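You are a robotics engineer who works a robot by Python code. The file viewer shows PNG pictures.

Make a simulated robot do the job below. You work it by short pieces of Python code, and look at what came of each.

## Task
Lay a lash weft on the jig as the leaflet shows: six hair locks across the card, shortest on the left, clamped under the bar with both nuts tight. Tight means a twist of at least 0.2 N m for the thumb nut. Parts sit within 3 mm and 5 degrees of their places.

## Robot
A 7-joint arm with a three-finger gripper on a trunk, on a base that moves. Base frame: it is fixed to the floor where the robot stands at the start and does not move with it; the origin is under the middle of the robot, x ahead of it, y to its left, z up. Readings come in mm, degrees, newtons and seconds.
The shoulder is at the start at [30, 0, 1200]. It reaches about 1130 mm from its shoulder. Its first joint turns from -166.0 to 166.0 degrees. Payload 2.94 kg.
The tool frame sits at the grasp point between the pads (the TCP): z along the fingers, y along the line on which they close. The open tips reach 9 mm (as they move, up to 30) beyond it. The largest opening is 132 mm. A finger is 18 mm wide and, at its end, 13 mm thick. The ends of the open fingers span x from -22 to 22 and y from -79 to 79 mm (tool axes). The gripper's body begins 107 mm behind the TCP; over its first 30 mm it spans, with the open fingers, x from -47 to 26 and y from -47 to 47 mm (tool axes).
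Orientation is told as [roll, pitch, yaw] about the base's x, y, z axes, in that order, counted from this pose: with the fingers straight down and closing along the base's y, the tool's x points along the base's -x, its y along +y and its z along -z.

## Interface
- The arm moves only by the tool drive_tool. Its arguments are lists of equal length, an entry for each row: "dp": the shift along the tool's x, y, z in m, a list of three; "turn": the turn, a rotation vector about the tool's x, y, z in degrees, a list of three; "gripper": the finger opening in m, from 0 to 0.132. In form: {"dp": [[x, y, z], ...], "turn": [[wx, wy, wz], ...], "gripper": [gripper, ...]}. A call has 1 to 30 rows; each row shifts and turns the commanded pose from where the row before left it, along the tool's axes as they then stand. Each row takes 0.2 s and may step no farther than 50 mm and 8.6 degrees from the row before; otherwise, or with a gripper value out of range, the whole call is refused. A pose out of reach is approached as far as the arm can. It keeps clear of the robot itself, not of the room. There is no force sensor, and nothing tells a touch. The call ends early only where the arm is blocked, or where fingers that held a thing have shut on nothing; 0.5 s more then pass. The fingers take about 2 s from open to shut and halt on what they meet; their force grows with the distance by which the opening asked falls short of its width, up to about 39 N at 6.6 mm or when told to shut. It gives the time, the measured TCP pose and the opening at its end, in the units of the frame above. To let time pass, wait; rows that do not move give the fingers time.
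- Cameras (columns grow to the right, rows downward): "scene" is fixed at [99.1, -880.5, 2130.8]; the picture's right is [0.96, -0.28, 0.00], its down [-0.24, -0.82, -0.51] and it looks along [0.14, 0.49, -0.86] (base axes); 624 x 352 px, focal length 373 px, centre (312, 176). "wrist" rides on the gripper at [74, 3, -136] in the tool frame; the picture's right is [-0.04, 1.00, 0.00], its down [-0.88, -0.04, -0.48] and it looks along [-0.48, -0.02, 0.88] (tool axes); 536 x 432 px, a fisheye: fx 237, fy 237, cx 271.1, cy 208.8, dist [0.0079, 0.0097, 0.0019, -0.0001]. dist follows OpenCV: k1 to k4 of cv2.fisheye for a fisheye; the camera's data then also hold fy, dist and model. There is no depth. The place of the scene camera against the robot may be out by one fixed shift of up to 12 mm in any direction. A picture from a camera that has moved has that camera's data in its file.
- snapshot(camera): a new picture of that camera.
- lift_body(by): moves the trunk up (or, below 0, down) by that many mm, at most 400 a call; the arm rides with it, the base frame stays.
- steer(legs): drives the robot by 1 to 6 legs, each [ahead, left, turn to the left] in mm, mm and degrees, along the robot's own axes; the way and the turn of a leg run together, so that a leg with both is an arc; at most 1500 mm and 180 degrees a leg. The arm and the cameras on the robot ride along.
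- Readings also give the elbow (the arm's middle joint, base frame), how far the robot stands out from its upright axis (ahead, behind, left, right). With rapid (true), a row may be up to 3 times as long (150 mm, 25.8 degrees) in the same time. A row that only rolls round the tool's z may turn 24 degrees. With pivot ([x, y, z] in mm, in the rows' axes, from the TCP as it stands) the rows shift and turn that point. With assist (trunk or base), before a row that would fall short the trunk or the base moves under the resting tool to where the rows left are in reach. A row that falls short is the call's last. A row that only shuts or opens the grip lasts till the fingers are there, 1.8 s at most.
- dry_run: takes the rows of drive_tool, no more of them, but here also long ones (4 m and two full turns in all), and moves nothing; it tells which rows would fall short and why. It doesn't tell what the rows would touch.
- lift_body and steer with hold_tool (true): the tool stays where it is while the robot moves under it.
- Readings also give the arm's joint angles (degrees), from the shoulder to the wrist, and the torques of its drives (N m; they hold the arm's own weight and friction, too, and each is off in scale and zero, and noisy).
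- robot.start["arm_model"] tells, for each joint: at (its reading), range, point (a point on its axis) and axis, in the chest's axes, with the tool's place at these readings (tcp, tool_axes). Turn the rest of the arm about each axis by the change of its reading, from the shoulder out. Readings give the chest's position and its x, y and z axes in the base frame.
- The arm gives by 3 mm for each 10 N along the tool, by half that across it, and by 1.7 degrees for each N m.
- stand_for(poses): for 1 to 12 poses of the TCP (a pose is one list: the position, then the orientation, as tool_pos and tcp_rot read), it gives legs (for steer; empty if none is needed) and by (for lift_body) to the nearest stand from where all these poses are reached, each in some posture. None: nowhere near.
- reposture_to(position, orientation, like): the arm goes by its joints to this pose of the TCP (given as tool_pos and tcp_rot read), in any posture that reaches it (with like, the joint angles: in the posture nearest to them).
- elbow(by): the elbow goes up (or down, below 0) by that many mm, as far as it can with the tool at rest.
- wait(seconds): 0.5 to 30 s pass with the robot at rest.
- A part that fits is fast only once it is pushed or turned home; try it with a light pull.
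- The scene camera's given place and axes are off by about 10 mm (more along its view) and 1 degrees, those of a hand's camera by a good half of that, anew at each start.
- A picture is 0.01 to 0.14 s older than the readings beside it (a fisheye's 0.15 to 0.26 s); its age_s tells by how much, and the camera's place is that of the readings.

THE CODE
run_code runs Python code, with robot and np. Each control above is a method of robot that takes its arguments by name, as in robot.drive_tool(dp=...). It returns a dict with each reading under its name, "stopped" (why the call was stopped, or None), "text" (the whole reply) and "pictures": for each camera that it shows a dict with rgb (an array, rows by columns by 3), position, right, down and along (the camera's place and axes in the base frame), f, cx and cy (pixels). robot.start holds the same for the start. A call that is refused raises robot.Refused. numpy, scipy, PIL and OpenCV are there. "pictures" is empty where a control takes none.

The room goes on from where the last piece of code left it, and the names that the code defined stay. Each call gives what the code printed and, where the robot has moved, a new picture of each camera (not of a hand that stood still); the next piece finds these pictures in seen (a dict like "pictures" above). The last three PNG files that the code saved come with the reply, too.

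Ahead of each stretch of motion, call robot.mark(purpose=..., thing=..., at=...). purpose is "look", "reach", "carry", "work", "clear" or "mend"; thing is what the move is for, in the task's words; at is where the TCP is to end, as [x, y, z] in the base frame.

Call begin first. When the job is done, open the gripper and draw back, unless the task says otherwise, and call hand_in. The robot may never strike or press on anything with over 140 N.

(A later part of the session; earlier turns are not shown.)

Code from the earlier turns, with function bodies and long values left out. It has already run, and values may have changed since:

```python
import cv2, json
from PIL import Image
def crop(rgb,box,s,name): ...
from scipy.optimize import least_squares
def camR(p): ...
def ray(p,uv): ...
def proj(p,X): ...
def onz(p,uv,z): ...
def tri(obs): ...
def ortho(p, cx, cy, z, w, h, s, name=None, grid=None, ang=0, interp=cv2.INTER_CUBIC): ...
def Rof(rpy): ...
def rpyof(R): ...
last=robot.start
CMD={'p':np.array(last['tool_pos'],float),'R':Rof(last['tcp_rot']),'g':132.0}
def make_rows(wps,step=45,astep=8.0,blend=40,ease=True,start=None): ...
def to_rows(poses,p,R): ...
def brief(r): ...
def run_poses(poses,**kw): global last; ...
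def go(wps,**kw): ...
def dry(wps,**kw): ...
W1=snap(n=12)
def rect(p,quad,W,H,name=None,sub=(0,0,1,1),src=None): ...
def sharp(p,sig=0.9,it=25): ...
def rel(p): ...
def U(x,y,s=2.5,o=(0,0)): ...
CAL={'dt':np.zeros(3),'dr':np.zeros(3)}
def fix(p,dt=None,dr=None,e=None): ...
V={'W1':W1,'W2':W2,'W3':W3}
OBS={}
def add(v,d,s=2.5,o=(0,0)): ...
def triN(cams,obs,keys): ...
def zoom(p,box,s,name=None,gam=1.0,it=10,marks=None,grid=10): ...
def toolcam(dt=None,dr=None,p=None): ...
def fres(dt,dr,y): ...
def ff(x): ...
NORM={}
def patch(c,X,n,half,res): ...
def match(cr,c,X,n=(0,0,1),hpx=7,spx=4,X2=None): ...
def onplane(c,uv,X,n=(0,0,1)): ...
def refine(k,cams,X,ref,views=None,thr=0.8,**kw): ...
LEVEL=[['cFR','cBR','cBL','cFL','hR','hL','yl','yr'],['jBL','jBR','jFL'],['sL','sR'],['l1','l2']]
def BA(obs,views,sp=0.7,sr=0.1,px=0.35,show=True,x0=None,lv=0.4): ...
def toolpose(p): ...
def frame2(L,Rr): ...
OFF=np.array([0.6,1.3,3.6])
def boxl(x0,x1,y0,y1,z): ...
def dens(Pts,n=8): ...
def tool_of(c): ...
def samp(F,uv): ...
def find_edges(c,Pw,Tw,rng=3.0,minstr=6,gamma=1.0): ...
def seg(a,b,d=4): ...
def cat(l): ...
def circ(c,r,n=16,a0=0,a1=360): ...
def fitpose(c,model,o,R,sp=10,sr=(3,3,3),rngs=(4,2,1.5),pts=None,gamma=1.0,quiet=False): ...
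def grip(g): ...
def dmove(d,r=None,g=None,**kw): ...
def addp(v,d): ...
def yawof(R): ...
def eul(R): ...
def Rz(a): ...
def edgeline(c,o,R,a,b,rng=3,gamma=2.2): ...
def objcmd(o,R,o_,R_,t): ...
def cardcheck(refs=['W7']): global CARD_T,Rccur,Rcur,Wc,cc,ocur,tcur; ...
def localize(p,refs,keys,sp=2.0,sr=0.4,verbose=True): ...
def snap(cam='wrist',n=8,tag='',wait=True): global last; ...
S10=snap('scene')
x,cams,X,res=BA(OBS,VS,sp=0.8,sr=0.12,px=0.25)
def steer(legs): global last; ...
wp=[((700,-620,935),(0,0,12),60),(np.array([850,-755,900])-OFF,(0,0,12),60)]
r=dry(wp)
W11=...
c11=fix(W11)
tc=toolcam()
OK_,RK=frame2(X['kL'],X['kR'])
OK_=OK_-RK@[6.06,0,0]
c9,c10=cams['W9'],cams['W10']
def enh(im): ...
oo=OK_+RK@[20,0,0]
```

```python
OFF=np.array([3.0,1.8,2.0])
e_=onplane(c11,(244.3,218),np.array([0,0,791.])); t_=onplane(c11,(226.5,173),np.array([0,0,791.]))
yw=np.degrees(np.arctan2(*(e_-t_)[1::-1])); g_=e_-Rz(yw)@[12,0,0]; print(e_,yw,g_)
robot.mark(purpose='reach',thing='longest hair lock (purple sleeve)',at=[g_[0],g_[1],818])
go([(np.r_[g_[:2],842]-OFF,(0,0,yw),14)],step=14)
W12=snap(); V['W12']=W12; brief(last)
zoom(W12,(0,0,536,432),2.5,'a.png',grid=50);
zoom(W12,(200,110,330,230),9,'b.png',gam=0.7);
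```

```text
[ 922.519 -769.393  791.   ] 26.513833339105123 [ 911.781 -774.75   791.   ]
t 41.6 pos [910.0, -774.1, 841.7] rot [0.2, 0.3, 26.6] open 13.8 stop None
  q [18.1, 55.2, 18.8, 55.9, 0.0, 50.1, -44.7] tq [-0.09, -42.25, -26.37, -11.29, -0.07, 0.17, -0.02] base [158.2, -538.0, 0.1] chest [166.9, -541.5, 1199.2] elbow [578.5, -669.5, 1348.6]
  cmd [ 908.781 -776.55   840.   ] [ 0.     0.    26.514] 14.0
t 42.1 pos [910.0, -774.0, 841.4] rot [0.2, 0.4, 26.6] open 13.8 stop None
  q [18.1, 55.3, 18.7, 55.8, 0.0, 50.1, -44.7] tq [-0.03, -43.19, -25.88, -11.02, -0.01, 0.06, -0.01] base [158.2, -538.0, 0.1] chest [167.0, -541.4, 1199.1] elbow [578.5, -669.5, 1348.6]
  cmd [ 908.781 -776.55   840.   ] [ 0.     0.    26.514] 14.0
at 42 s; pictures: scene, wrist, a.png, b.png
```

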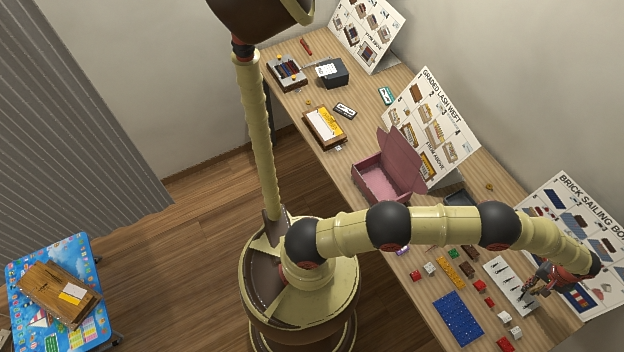

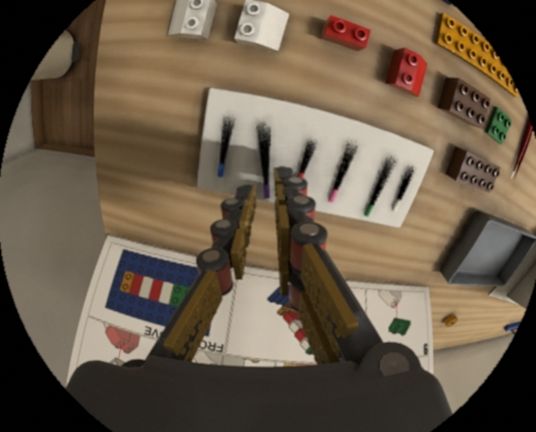

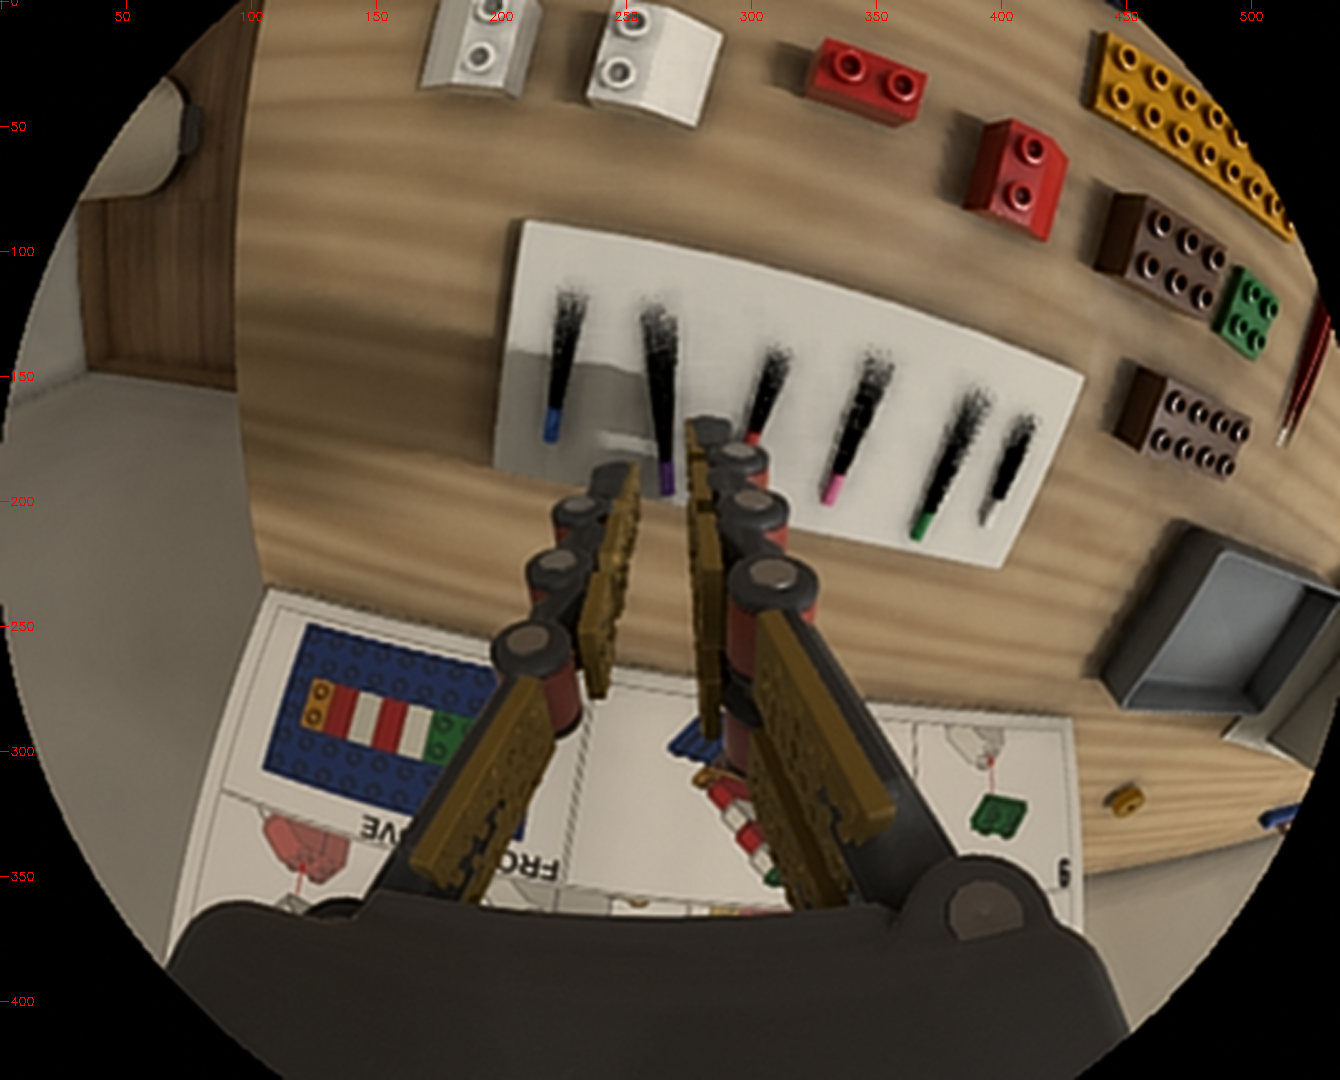

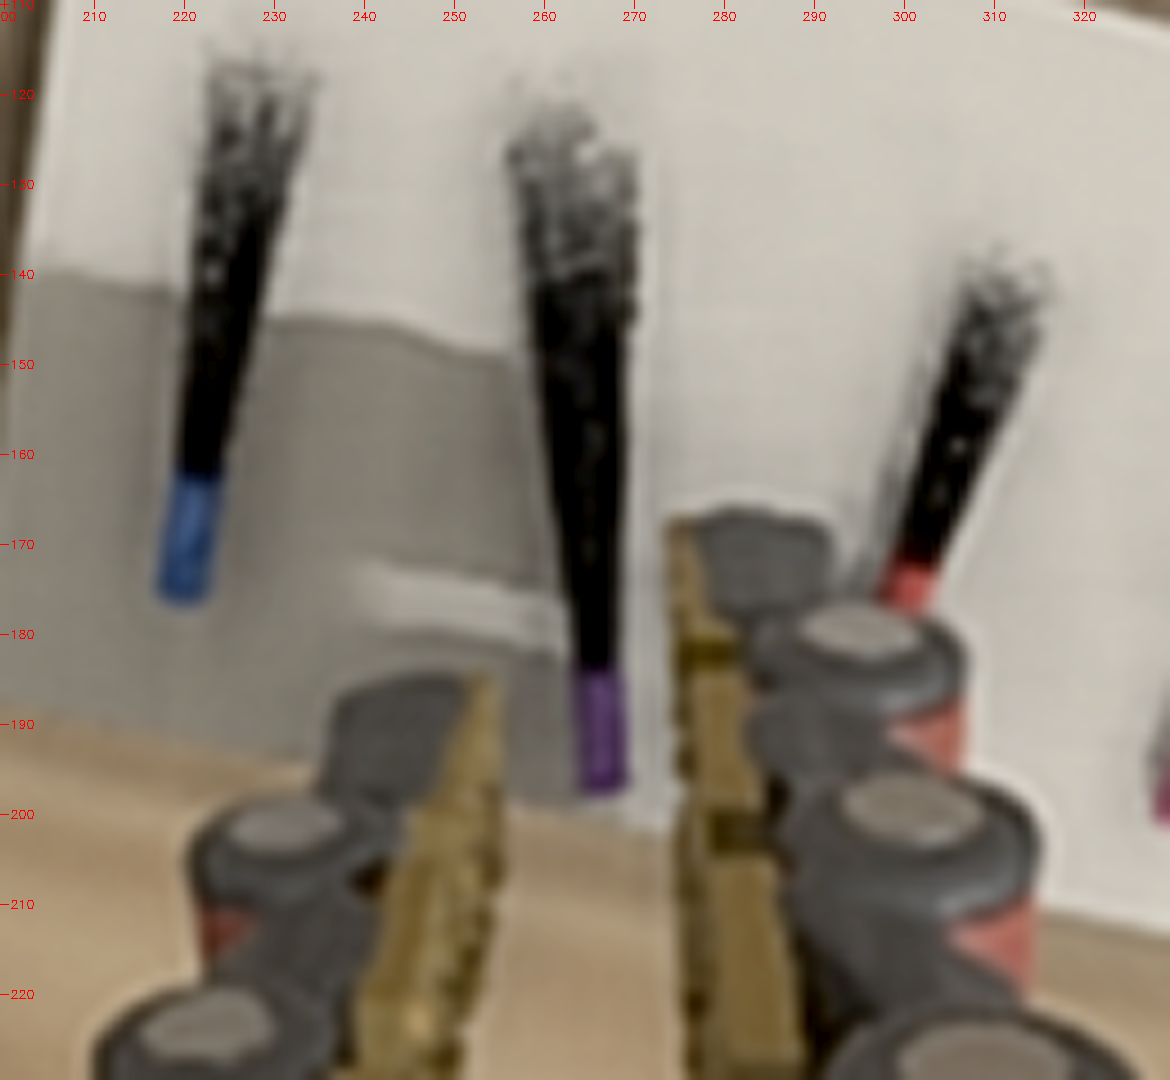

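```python
c12=fix(W12); cams['W12']=c12
F11=dict(w1=(388,291),w2=(481,279),w3=(478,238),r1=(634,215),r2=(679,214),r3=(802,217),r4=(801,260),y1=(883,88),y2=(884,126),y3=(1024,105),y4=(1026,141),b1=(943,227),b2=(943,266),b3=(1013,271),g1=(1092,257),b4=(1015,368),b5=(1013,402),b6=(1095,402),pk=(730,507),rd=(657,492),pu=(603,527),q1=(778,813),q2=(1044,784),q3=(543,741),q4=(1036,646),q5=(359,667),nut2=(1137,709))
F12=dict(w1=(479,57),w2=(619,72),w3=(632,20),r1=(850,65),r2=(902,85),r3=(1033,148),r4=(1021,193),y1=(1127,55),y2=(1121,95),y3=(1238,132),y4=(1233,170),b1=(1162,222),b2=(1149,265),b3=(1204,296),g1=(1255,317),b4=(1176,402),b5=(1161,440),b6=(1226,465),pk=(838,476),rd=(756,433),pu=(665,462),q1=(1000,816),q2=(1064,872),q3=(321,692),q4=(1072,717),q5=(268,589),nut2=(1128,801))
add('W11',F11);add('W12',F12)
for k in('q1','q2','q3'): NORM[k]=(-0.88,-0.19,0.43)
LEVEL+= [['y1','y2','y3','y4'],['b1','b2','b3','b4','b5','b6','r1','r2','r3','r4','w1','w2','w3'],['pFL','pFR','pBL','pBR'],['pk','rd','pu']]
def BA2(views,keys,sp=0.8,sr=0.12,px=0.2,lv=0.3,dists=[],show=True):
    keys=[k for k in keys if sum(v in OBS[k] for v in views)>=2]; idx={k:i for i,k in enumerate(keys)}
    lev=[[idx[k] for k in L if k in idx] for L in LEVEL]; lev=[l for l in lev if len(l)>1]
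    def f(x,full=False):
        cs={v:fix(V[v],e=x[6*i:6+6*i]) for i,v in enumerate(views)}
        Xs,res=triN(cs,OBS,keys)
        if full: return cs,dict(zip(keys,Xs)),res
        e=x.reshape(-1,6); r=np.concatenate([r.ravel() for r in res.values()])/px
        if lev: r=np.r_[r,np.concatenate([Xs[l,2]-Xs[l,2].mean() for l in lev])/lv]
        r=np.sign(r)*np.sqrt(4*(np.sqrt(1+r*r/2)-1))
        return np.r_[r,e[:,:3].ravel()/sp,e[:,3:].ravel()/sr,[(np.linalg.norm(Xs[idx[a]]-Xs[idx[b]])-d)/s_ for a,b,d,s_ in dists]]
    s=least_squares(f,np.zeros(6*len(views)),max_nfev=40); cs,Xs,res=f(s.x,True)
    for i,v in enumerate(views): print(v,s.x[6*i:6*i+6],'rms',np.sqrt((res[v]**2).mean()).round(2),len(res[v]))
    if show: print({k:Xs[k].round(1).tolist() for k in Xs})
    cams.update(cs); X.update(Xs); return cs,Xs
TK=list(F11)
BA2(['W11','W12'],TK,show=False)
for k in TK: print(k,refine(k,cams,X[k],'W12',['W11'],spx=3,hpx=6 if k not in('pu','rd') else 4),end='; ')
print(); BA2(['W11','W12'],TK)
for a,b in(('y1','y3'),('y2','y4'),('b5','b6'),('b2','b3'),('r1','r2'),('r3','r4'),('w2','w3')): print(a,b,np.linalg.norm(X[a]-X[b]).round(2),end='; ')
```

```text
W11 [ 4.515 -1.48   2.655  0.357  2.134 -0.43 ] rms 5.21 27
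W12 [-4.529  1.441 -2.719 -0.317 -2.11   0.464] rms 154.19 27
w1 [('W11', [0.2, 0.1], 0.81)]; w2 [('W11', 'fail', 0.78)]; w3 [('W11', 'fail', 0.63)]; r1 [('W11', 'fail', 0.75)]; r2 [('W11', 'fail', 0.73)]; r3 [('W11', 'fail', 0.7)]; r4 [('W11', 'fail', 0.65)]; y1 [('W11', [-0.7, -0.5], 0.91)]; y2 [('W11', [0.1, -0.4], 0.86)]; y3 [('W11', 'fail', 0.0)]; y4 [('W11', [-0.8, -0.5], 0.87)]; b1 [('W11', 'fail', 0.58)]; b2 [('W11', 'fail', 0.55)]; b3 [('W11', 'fail', 0.47)]; g1 [('W11', 'fail', 0.73)]; b4 [('W11', 'fail', 0.58)]; b5 [('W11', 'fail', 0.76)]; b6 [('W11', [0.0, 0.5], 0.82)]; pk [('W11', [0.3, -0.9], 0.99)]; rd [('W11', [1.2, 0.2], 0.94)]; pu [('W11', [0.1, -1.5], 0.86)]; q1 [('W11', 'fail', 0.73)]; q2 [('W11', [-0.3, 0.0], 1.0)]; q3 [('W11', 'fail', 0.0)]; q4 [('W11', [-1.3, -0.9], 0.97)]; q5 [('W11', [0.3, 0.3], 0.98)]; nut2 [('W11', [-0.4, -0.7], 0.94)]; 
W11 [ 4.546 -1.554  2.706  0.383  2.116 -0.442] rms 5.22 27
W12 [-4.557  1.524 -2.704 -0.326 -2.068  0.471] rms 154.4 27
{'w1': [814.2, -883.6, 780.0], 'w2': [805.6, -838.2, 787.2], 'w3': [788.5, -842.3, 784.8], 'r1': [772.7, -779.8, 786.7], 'r2': [769.2, -762.9, 785.3], 'r3': [759.9, -714.7, 783.2], 'r4': [777.5, -712.8, 787.9], 'y1': [685.6, -684.8, 755.7], 'y2': [704.8, -681.1, 759.0], 'y3': [662.2, -607.8, 746.5], 'y4': [683.3, -606.7, 752.4], 'b1': [746.8, -654.2, 783.3], 'b2': [763.5, -649.9, 783.0], 'b3': [754.3, -614.3, 780.8], 'g1': [728.5, -553.0, 756.8], 'b4': [797.3, -602.3, 786.0], 'b5': [813.4, -597.0, 785.5], 'b6': [800.6, -548.2, 786.0], 'pk': [890.3, -719.0, 789.7], 'rd': [890.0, -751.2, 788.2], 'pu': [911.0, -774.0, 789.2], 'q1': [890.7, -719.8, 930.5], 'q2': [981.7, -535.2, 868.1], 'q3': [788.6, -764.8, 1024.2], 'q4': [946.0, -521.2, 791.7], 'q5': [894.0, -831.2, 920.2], 'nut2': [990.7, -391.8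, 797.9]}
y1 y3 80.95; y2 y4 77.71; b5 b6 50.44; b2 b3 36.77; r1 r2 17.32; r3 r4 18.34; w2 w3 17.74;
at 42 s; pictures: none, as the robot has not moved
```

```python
add('W11',F11);add('W12',F12)
TK=[k for k in F11 if k not in('q1','q3','q5')]
BA2(['W11','W12'],TK,show=False)
for k in TK: print(k,refine(k,cams,X[k],'W12',['W11'],spx=2,hpx=6 if k not in('pu','rd') else 4,thr=0.75),end='; ')
print(); BA2(['W11','W12'],TK)
for a,b in(('y1','y3'),('y2','y4'),('b5','b6'),('b2','b3'),('r1','r2'),('r3','r4'),('w2','w3')): print(a,b,np.linalg.norm(X[a]-X[b]).round(2),end='; ')
```

```text
W11 [-0.2   -0.481 -0.62   0.017 -0.049 -0.077] rms 0.21 24
W12 [0.2   0.48  0.62  0.106 0.003 0.062] rms 0.21 24
w1 [('W11', [0.2, 0.1], 0.81)]; w2 [('W11', [-0.1, -0.1], 0.79)]; w3 [('W11', 'fail', 0.67)]; r1 [('W11', [-0.1, -0.2], 0.77)]; r2 [('W11', 'fail', 0.73)]; r3 [('W11', 'fail', 0.69)]; r4 [('W11', 'fail', 0.65)]; y1 [('W11', [-0.7, -0.6], 0.92)]; y2 [('W11', [0.2, -0.4], 0.86)]; y3 [('W11', 'fail', 0.0)]; y4 [('W11', [-0.6, -0.5], 0.86)]; b1 [('W11', 'fail', 0.0)]; b2 [('W11', 'fail', 0.52)]; b3 [('W11', 'fail', 0.42)]; g1 [('W11', 'fail', 0.75)]; b4 [('W11', 'fail', 0.57)]; b5 [('W11', 'fail', 0.74)]; b6 [('W11', [0.0, 0.5], 0.79)]; pk [('W11', [0.2, -0.8], 0.99)]; rd [('W11', [1.1, 0.3], 0.94)]; pu [('W11', [0.2, -1.5], 0.86)]; q2 [('W11', [-0.2, 0.0], 1.0)]; q4 [('W11', 'fail', 0.0)]; nut2 [('W11', [-0.5, -0.7], 0.96)]; 
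W11 [-0.286 -0.46  -0.697 -0.052 -0.134 -0.078] rms 0.22 24
W12 [0.286 0.462 0.698 0.073 0.104 0.063] rms 0.21 24
{'w1': [815.0, -872.4, 806.4], 'w2': [807.0, -833.6, 807.6], 'w3': [791.6, -836.9, 806.8], 'r1': [776.7, -780.1, 806.7], 'r2': [773.7, -764.6, 806.1], 'r3': [765.7, -721.1, 805.9], 'r4': [781.3, -718.7, 807.9], 'y1': [705.2, -699.2, 794.3], 'y2': [720.4, -694.9, 794.3], 'y3': [689.2, -638.4, 793.1], 'y4': [704.6, -634.7, 794.0], 'b1': [754.8, -668.2, 809.0], 'b2': [769.2, -663.2, 806.7], 'b3': [761.5, -633.0, 807.1], 'g1': [741.0, -585.2, 792.7], 'b4': [799.5, -618.0, 806.3], 'b5': [814.3, -611.7, 804.2], 'b6': [802.6, -569.4, 807.0], 'pk': [888.2, -721.7, 798.9], 'rd': [887.0, -753.1, 799.5], 'pu': [908.3, -774.7, 797.3], 'q2': [993.2, -520.8, 861.6], 'q4': [949.3, -516.6, 790.8], 'nut2': [995.6, -384.6, 795.3]}
y1 y3 62.89; y2 y4 62.29; b5 b6 44.01; b2 b3 31.15; r1 r2 15.77; r3 r4 15.89; w2 w3 15.76;
at 42 s; pictures: none, as the robot has not moved
```

```python
add('W11',dict(y5=(1111,123),y6=(1112,158),y7=(1084,153),y8=(1084,117)));add('W12',dict(y7=(1277,206),y9=(1257,188)));add('W11',dict(y9=(1056,146)))
c11,c12=cams['W11'],cams['W12']
def padcorners(c,z):
    o=np.array([873.,-742,z]); R=Rz(12)
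    cs=[onplane(c,U(*uv),o) for uv in ({'W11':[(919,371),(461,385)],'W12':[(1084,378),(524,220)]}[c['nm']])]
    o,R=frame2(*cs); w=np.linalg.norm(cs[0]-cs[1])/2; out={}
    Ls={'W11':dict(f=((0,-90,0),(0,90,0)),l=((3,w,0),(45,w,0)),r=((3,-w,0),(50,-w,0)),b=((82,-60,0),(82,28,0))),'W12':dict(f=((0,-90,0),(0,90,0)),l=((3,w,0),(78,w,0)),r=((3,-w,0),(78,-w,0)),b=((82,15,0),(82,92,0)))}[c['nm']]
    for k,(a,b) in Ls.items(): out[k]=edgeline(c,o,R,a,b,rng=3)
    return o,R,out
for z in (793,796):
  for v in('W11','W12'):
    c=cams[v]; c['nm']=v; o,R,out=padcorners(c,z); ctr=o+R@[(out['f']['pos']+out['b']['pos'])/2,(out['l']['pos']+out['r']['pos'])/2,0]
    print(z,v,ctr,'size',out['b']['pos']-out['f']['pos'],out['l']['pos']-out['r']['pos'],yawof(R),[float(out[k]['ang']) for k in out])
for k in('y7','y9'): print(tri([(c11,OBS[k]['W11']),(c12,OBS[k]['W12'])]))
for z in(788,791,794): print(z,[np.linalg.norm(onplane(c11,OBS[a]['W11'],np.array([0,0,z]))-onplane(c11,OBS[b]['W11'],np.array([0,0,z]))) for a,b in(('y1','y5'),('y2','y6'))])
ortho(sharp(c12,it=10),873,-742,796,220,100,7,'a.png',grid=10,ang=12);
```

```text
793 W11 [ 875.607 -740.849  793.   ] size 82.72999999999999 195.23000000000002 12.111373711548795 [0.34, 0.55, 0.45, 0.49]
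793 W12 [ 874.7   -739.825  793.   ] size 82.44 195.79 12.259771568460398 [0.28, 0.13, -0.07, 0.28]
796 W11 [ 874.372 -741.119  796.   ] size 81.69 192.7 12.111373711548772 [0.34, 0.48, 0.48, 0.48]
796 W12 [ 874.145 -740.846  796.   ] size 81.07 192.54000000000002 12.25977156846041 [0.27, 0.12, -0.09, 0.27]
(array([ 698.981, -606.135,  796.564]), [array([0., 0.]), array([-0. , -0.1])])
(array([ 701.624, -620.312,  795.783]), [array([-0., -0.]), array([0., 0.])])
788 [np.float64(111.69584162369378), np.float64(111.90090483145319)]
791 [np.float64(110.2930856432567), np.float64(110.49557352111232)]
794 [np.float64(108.89032966281955), np.float64(109.09024221077158)]
at 42 s; pictures: a.png
```

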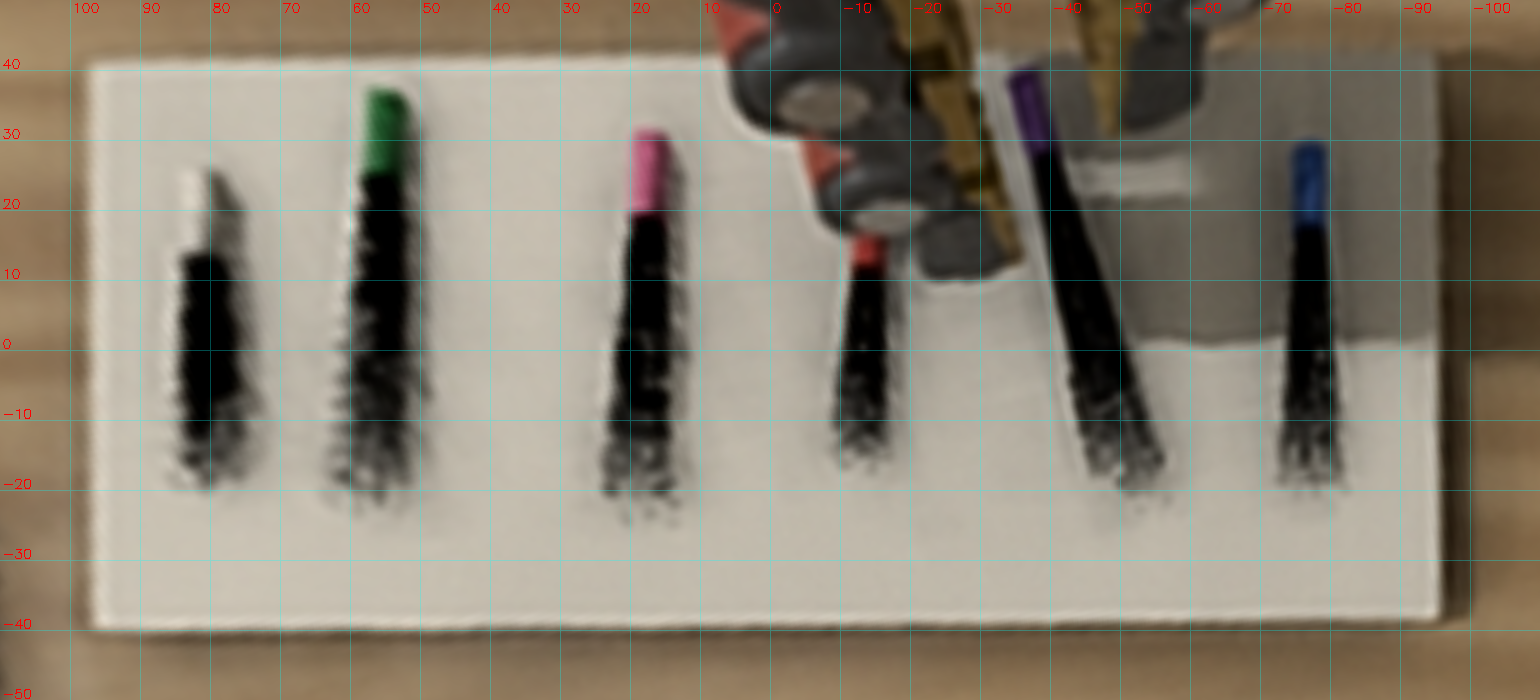

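```python
LEVEL+=[['y1','y2','y7','y9']]
TK+=['y7','y9']
for v,z in (('W11',795.7),('W12',795.7)):
    c=cams[v]; o,R,out=padcorners(c,z); ctr=o+R@[(out['f']['pos']+out['b']['pos'])/2,(out['l']['pos']+out['r']['pos'])/2,0]; R=R@Rz(out['f']['ang']); a=(out['b']['pos']-out['f']['pos'])/2; b=(out['l']['pos']-out['r']['pos'])/2
    addp(v,{k:proj(c,ctr+R@np.array(m)) for k,m in dict(pFL=(-a,b,0),pFR=(-a,-b,0),pBL=(a,b,0),pBR=(a,-b,0)).items()})
TK+=['pFL','pFR','pBL','pBR']
BA2(['W11','W12'],TK,sp=1.0,dists=[('y2','y7',96,0.3),('y1','y3',64,0.3)],show=False)
PADZ=np.mean([X[k][2] for k in('pFL','pFR','pBL','pBR')]); print('pad z',[X[k][2].round(2) for k in('pFL','pFR','pBL','pBR')],np.linalg.norm(X['pFL']-X['pFR']),np.linalg.norm(X['pFL']-X['pBL']),X['pk'],X['y1'],X['r1'],X['nut2'])
c12=cams['W12']; t12,R12=tool_of(c12); print(t12,rpyof(R12),t12-CMD['p'])
def strip(c,e,R,xs,ys):
    G=e+xs[:,None,None]*R[:,0]+ys[None,:,None]*R[:,1]
    return samp(255*(c['F']/255.)**2.2,proj(c,G))
def lockaxis(c,e,R,L=35,hw=5.5,x0=-13.5,show=True):
    """e: sleeve end on the axis; returns refined e,R from the dark hair's two edges and the hair/sleeve junction"""
    for it in range(2):
        xs=np.arange(-L,x0,1.0); ys=np.arange(-hw,hw+.01,0.1); I=strip(c,e,R,xs,ys).mean(2); g=np.gradient(I,axis=1); m=len(ys)//2
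        yl=ys[m+g[:,m:].argmax(1)]; yr=ys[g[:,:m].argmin(1)]; yc=(yl+yr)/2
        s=least_squares(lambda p:(yc-p[0]-p[1]*xs)/0.15,[np.median(yc),0],loss='cauchy')
        e=e+R[:,1]*s.x[0]; R=R@Rz(np.degrees(np.arctan(s.x[1])))
    xs2=np.arange(-17,-7,0.1); pr=strip(c,e,R,xs2,np.array([-.7,0,.7])).mean(1); g=np.gradient(pr.max(1)); xj=xs2[g.argmax()]
    e=e+R[:,0]*(xj+11.0)
    if show: print('  lock end',e,'yaw',round(yawof(R),2),'width',(yl-yr)[[0,len(xs)//2,-1]].round(1),'mad',(np.median(abs(s.fun))*.15).round(2),'junction shift',round(xj+11,2))
    return e,R
LK={}
for nm,(px_,py_,a) in dict(white=(200,170,1),green=(388,90,-2),pink=(650,131,-2),red=(872,180,-2),purple=(1021,68,15),blue=(1309,142,0)).items():
    Xo=np.array([873,-742,796.])+Rz(12)@[(350-py_)/7,(770-px_)/7,0]; e=onplane(c12,proj(c12,Xo),np.array([0,0,PADZ+2.3]))-Rz(12)@[1,0,0]
    print(nm,end=''); LK[nm]=lockaxis(c12,e,Rz(12+a),L=32 if nm in('red','white') else 40,hw=7)
print(R12.T@(LK['purple'][0]-t12))
```

```text
W11 [-1.052 -0.119  0.042  0.076 -0.052 -0.046] rms 0.19 30
W12 [ 1.047  0.121 -0.041  0.045  0.065  0.034] rms 0.18 30
pad z [np.float64(789.46), np.float64(788.73), np.float64(790.3), np.float64(789.67)] 198.98420570838314 83.48501762222813 [ 890.768 -719.375  792.059] [ 701.661 -696.241  787.56 ] [ 775.557 -779.809  800.606] [1002.806 -368.836  787.541]
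[ 911.306 -774.573  842.021] [ 0.174  0.312 26.586] [2.525 1.977 2.021]
white  lock end [ 882.412 -656.986  791.838] yaw 12.78 width [11.9 11.4  9.9] mad 0.05 junction shift 0.5
green  lock end [ 899.519 -680.331  791.838] yaw 9.93 width [12.7 11.4  9. ] mad 0.05 junction shift 0.8
pink  lock end [ 901.668 -719.34   791.838] yaw 9.22 width [ 9.3 10.1  8.6] mad 0.06 junction shift 0.8
red  lock end [ 900.939 -752.819  791.838] yaw 7.2 width [8.2 6.9 7.7] mad 0.13 junction shift 0.3
purple  lock end [ 921.074 -768.825  791.838] yaw 27.39 width [8.6 6.9 5.1] mad 0.05 junction shift 0.0
blue  lock end [ 920.182 -811.852  791.838] yaw 12.34 width [8.5 6.7 5.1] mad 0.05 junction shift 1.2
[-11.58    0.617  50.123]
at 42 s; pictures: none, as the robot has not moved
```

```python
TIP=29.0
def grasp_target(e,R,z,back=12): return np.r_[(e-R[:,0]*back)[:2],z],Rof((0,0,yawof(R)))
def cmd_for(tn,Rn,t,R): return CMD['p']+(tn-t),Rn@R.T@CMD['R']
tn,Rn=grasp_target(*LK['purple'],PADZ+TIP+0.3)
p,Rc_=cmd_for(tn,Rn,t12,R12)
go([(p+[0,0,8],Rc_,None),(p,Rc_,None)],step=7,blend=4)
Wa=snap(); brief(last)
TKEYS=['w1','w2','r1','r2','r3','r4','b1','b2','b4','b5','b6','g1','q2','q4','pFL','pFR','pBL','pBR','nut2']
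ca=localize(Wa,['W12'],TKEYS); ta,Ra=tool_of(ca); print(ta,rpyof(Ra),ta-CMD['p'],'tips above pad',ta[2]-TIP-PADZ)
e,R=lockaxis(ca,*LK['purple'],L=40); print(Ra.T@(e-ta))
zoom(Wa,(200,110,330,230),9,'a.png',gam=0.6);
```

```text
t 43.5 pos [910.1, -774.2, 819.9] rot [-0.1, -0.2, 27.1] open 13.8 stop None
  q [18.2, 56.7, 19.4, 55.4, 0.2, 48.1, -45.4] tq [-1.13, -40.53, -24.96, -11.13, 0.09, -0.57, 0.01] base [158.2, -538.0, 0.1] chest [166.2, -540.4, 1198.2] elbow [584.2, -668.5, 1338.5]
  cmd [ 907.894 -776.323  816.817] [-0.173 -0.312 27.319] 14.0
t 44.0 pos [910.4, -774.2, 819.9] rot [0.0, -0.2, 27.2] open 13.8 stop None
  q [18.2, 56.9, 19.3, 55.2, 0.1, 48.3, -45.4] tq [-0.7, -39.76, -24.95, -10.86, 0.11, -0.42, 0.01] base [158.2, -538.0, 0.1] chest [166.0, -540.5, 1198.2] elbow [581.0, -667.9, 1334.0]
  cmd [ 907.894 -776.323  816.817] [-0.173 -0.312 27.319] 14.0
 loc e [ 0.056 -0.253 -0.227 -0.056  0.119 -0.018] n 17 rms 0.15
[ 910.095 -774.23   820.127] [-0.022  0.016 27.111] [2.201 2.093 3.31 ] tips above pad 1.588385869660442
  lock end [ 921.306 -768.838  791.838] yaw 27.42 width [8.7 7.1 7.9] mad 0.05 junction shift 0.2
[-12.444  -0.299  28.285]
at 44 s; pictures: scene, wrist, a.png
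```

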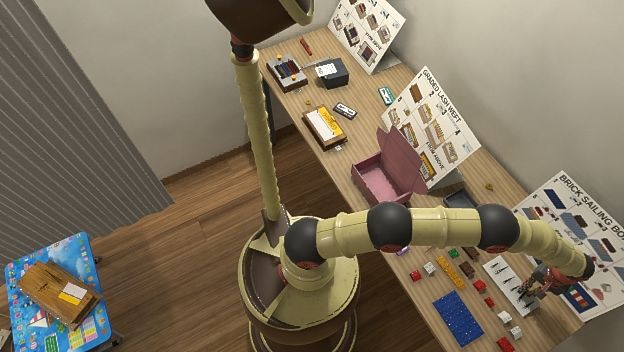

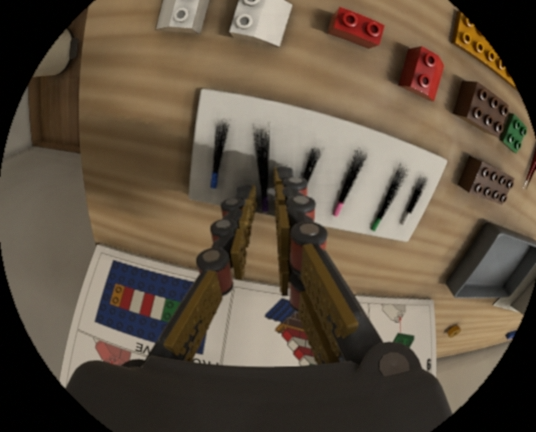

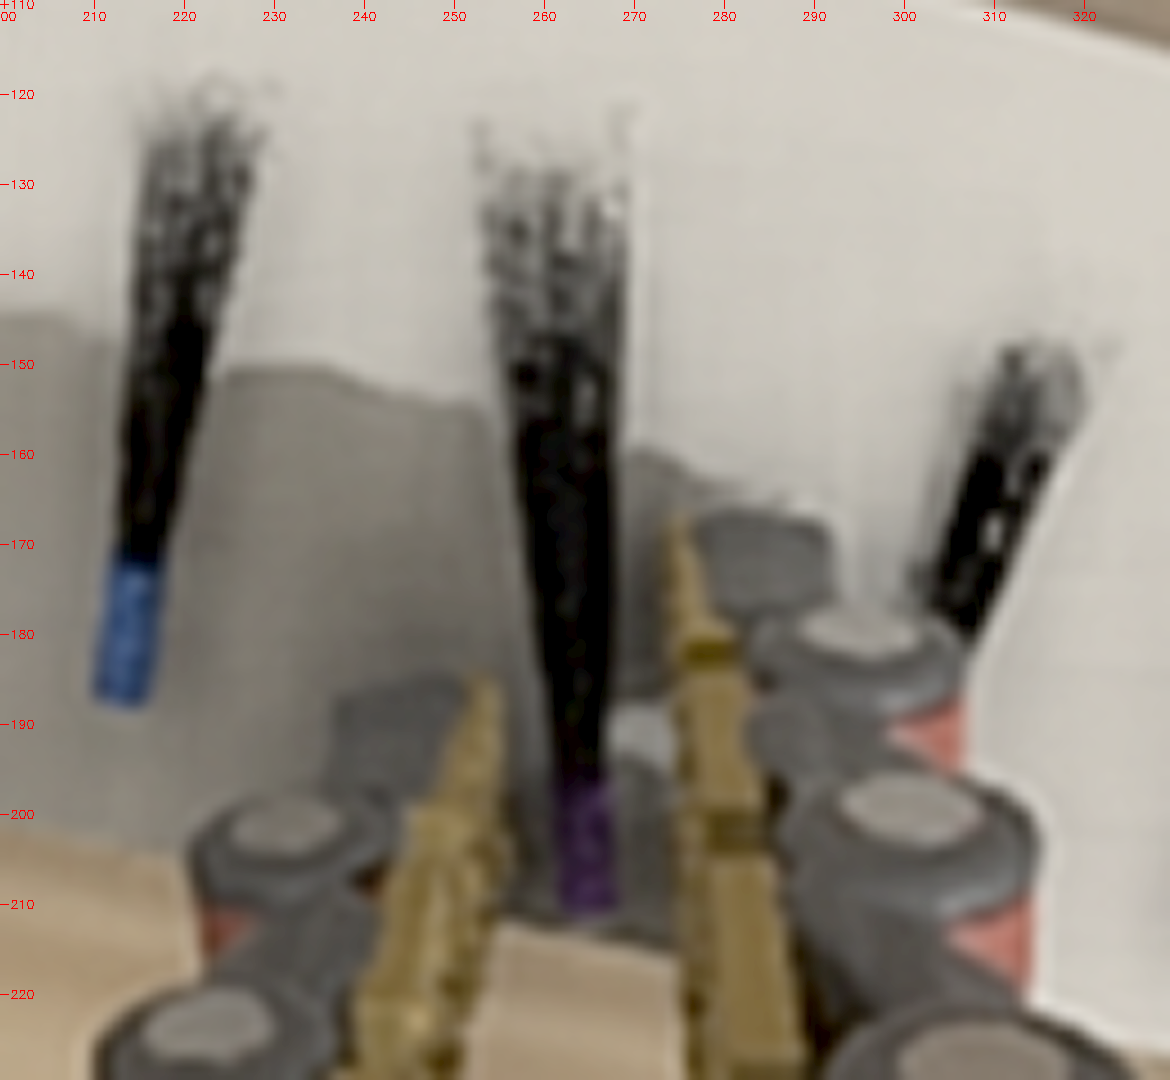

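```python
ZTOUCH=ta[2]
run_poses([(CMD['p']+[0,0,1.0],CMD['R'],14),(CMD['p']+[0,0,1.0],CMD['R'],0)])
robot.mark(purpose='carry',thing='longest hair lock (purple sleeve)',at=[472,61,859])
if last['opening']>2:
    dmove([0,0,25],step=10)
Wb=snap(); brief(last)
zoom(Wb,(200,100,330,230),9,'a.png',gam=0.6);
```

```text
t 45.3 pos [909.9, -774.2, 819.2] rot [-0.2, -0.3, 27.2] open 6.4 stop None
  q [18.3, 56.6, 19.5, 55.5, 0.4, 47.8, -45.6] tq [0.38, -41.56, -24.68, -10.27, -0.23, -0.08, 0.0] base [158.2, -538.0, 0.1] chest [166.6, -540.4, 1198.2] elbow [580.6, -670.3, 1335.1]
  cmd [ 907.894 -776.323  817.817] [-0.173 -0.312 27.319] 0
t 46.8 pos [910.0, -774.0, 845.3] rot [-0.1, -0.3, 27.1] open 7.0 stop None
  q [18.2, 54.4, 19.2, 56.6, 0.3, 49.2, -45.5] tq [-0.91, -42.29, -25.84, -11.14, -0.09, -0.05, 0.04] base [158.2, -538.0, 0.1] chest [166.8, -541.0, 1198.7] elbow [577.0, -668.8, 1351.4]
  cmd [ 907.894 -776.323  842.817] [-0.173 -0.312 27.319] 0.0
t 47.3 pos [910.2, -773.4, 843.8] rot [-0.1, -0.3, 27.2] open 6.5 stop None
  q [18.2, 54.3, 19.3, 56.7, 0.3, 49.1, -45.5] tq [-0.03, -42.51, -26.33, -11.61, 0.01, 0.12, -0.01] base [158.2, -538.0, 0.1] chest [166.9, -540.9, 1198.7] elbow [575.0, -667.5, 1355.8]
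  cmd [ 907.894 -776.323  842.817] [-0.173 -0.312 27.319] 0.0
at 47 s; pictures: scene, wrist, a.png
```

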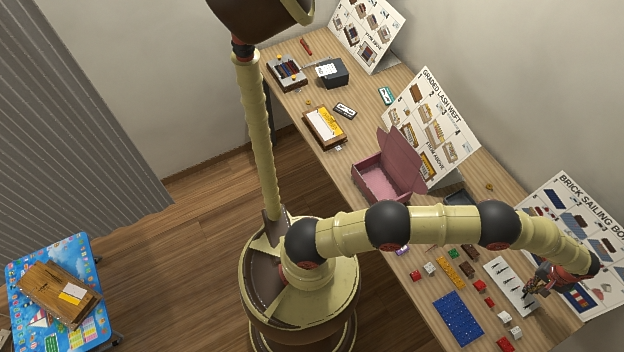

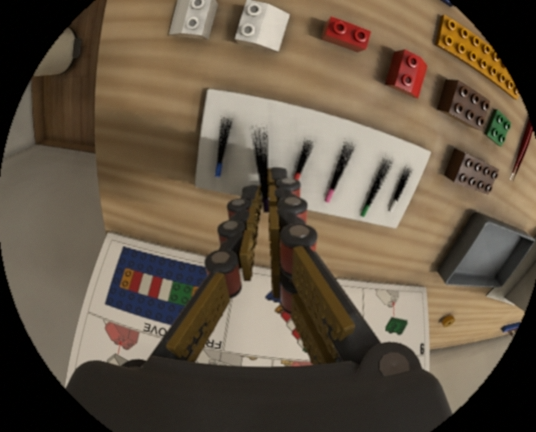

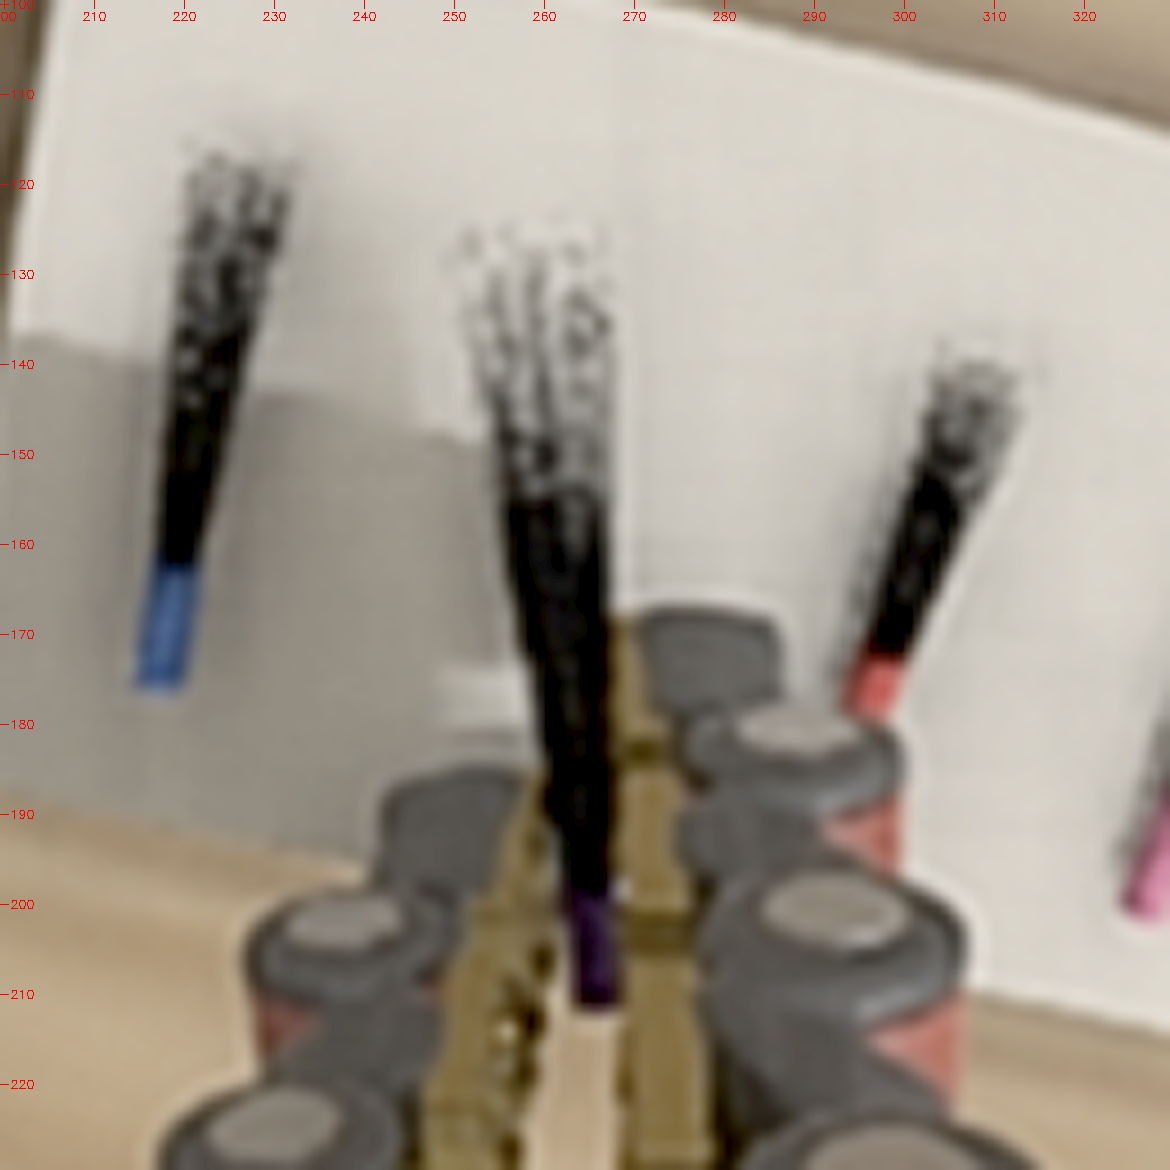

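```python
def inhand(W,L=40,zt=28.3):
    c=fix(W); t,R=tool_of(c); e,Rl=lockaxis(c,t+R@[-13,0.5,zt],Rz(rpyof(R)[2]+2),L=L,x0=-35,hw=6.5,show=False)
    return R.T@(e-t),yawof(Rl)-rpyof(R)[2]
print(inhand(Wb,L=50))
tc=toolcam(); zt=np.array([0,0,28.3])
for uv in((265.7,211.5),(265,198.7),(261.6,165),(259.5,135)): print(onplane(tc,uv,zt))
RT=Rz(12.4)
def T(u,v,z): return RT@np.array([u,v,z],float)
tgt=OK_+RK@[21.8-13.3,-45.8,0]; print(tgt)
wp=[(T(660,-900,915),(0,0,22),None),(T(470,-660,935),(0,0,14),None),(T(462,-200,935),(0,0,10),None),(np.r_[tgt[:2],885]-OFF,(0,0,10),None)]
r=dry(wp,blend=80)
```

```text
(array([-16.235,  -0.482,  28.318]), np.float64(0.7301889742996579))
[-13.452   0.155  28.3  ]
[-2.571  0.111 28.3  ]
[23.677 -1.114 28.3  ]
[45.013 -1.53  28.3  ]
[470.176  59.962 825.071]
25 rows
every row is in reach
at 47 s; pictures: scene, wrist
```

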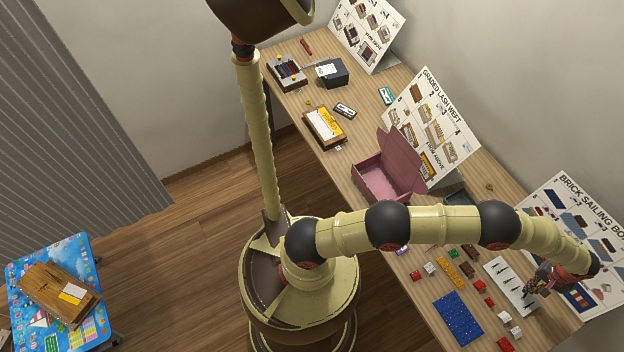

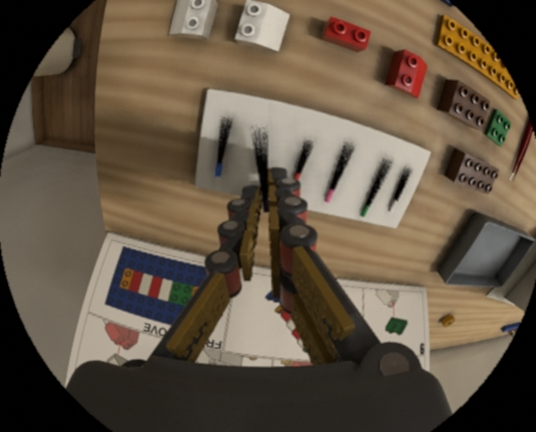

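```python
tgt=OK_+RK@[21.8-13.5,-45,0]
def to_jig(tgt,yaw,z=888):
    u0=RT.T@CMD['p']
    return go([(T(u0[0]-40,u0[1]+45,905),None,None),(T(470,-660,935),(0,0,yaw),None),(T(462,-230,935),None,None),(np.r_[tgt[:2],z+22]-OFF+RK@[0,-25,0],None,None),(np.r_[tgt[:2],z]-OFF,None,None)],blend=60,step=45)
to_jig(tgt,10.7)
Wc=snap(); brief(last)
zoom(Wc,(0,0,536,432),2.5,'a.png',grid=50);
zoom(Wc,(200,100,330,230),9,'b.png',gam=0.7);
```

```text
t 53.5 pos [468.7, 60.9, 889.7] rot [0.1, 0.0, 10.4] open 6.6 stop None
  q [-64.9, 35.8, 27.7, 75.0, 0.1, 41.1, 54.3] tq [-0.15, -36.34, -24.34, -10.08, -0.07, 0.06, -0.07] base [158.2, -538.0, 0.1] chest [162.4, -532.2, 1199.3] elbow [338.7, -219.9, 1443.2]
  cmd [466.807  58.9   886.   ] [ 0.   0.  10.7] 0.0
t 54.0 pos [468.8, 60.9, 889.4] rot [0.1, 0.0, 10.4] open 6.6 stop None
  q [-64.9, 35.8, 27.7, 75.0, 0.1, 41.1, 54.3] tq [-0.26, -36.71, -24.57, -10.02, 0.0, -0.02, -0.03] base [158.2, -538.0, 0.1] chest [162.4, -532.1, 1199.3] elbow [338.7, -219.9, 1443.2]
  cmd [466.807  58.9   886.   ] [ 0.   0.  10.7] 0.0
at 54 s; pictures: scene, wrist, a.png, b.png
```

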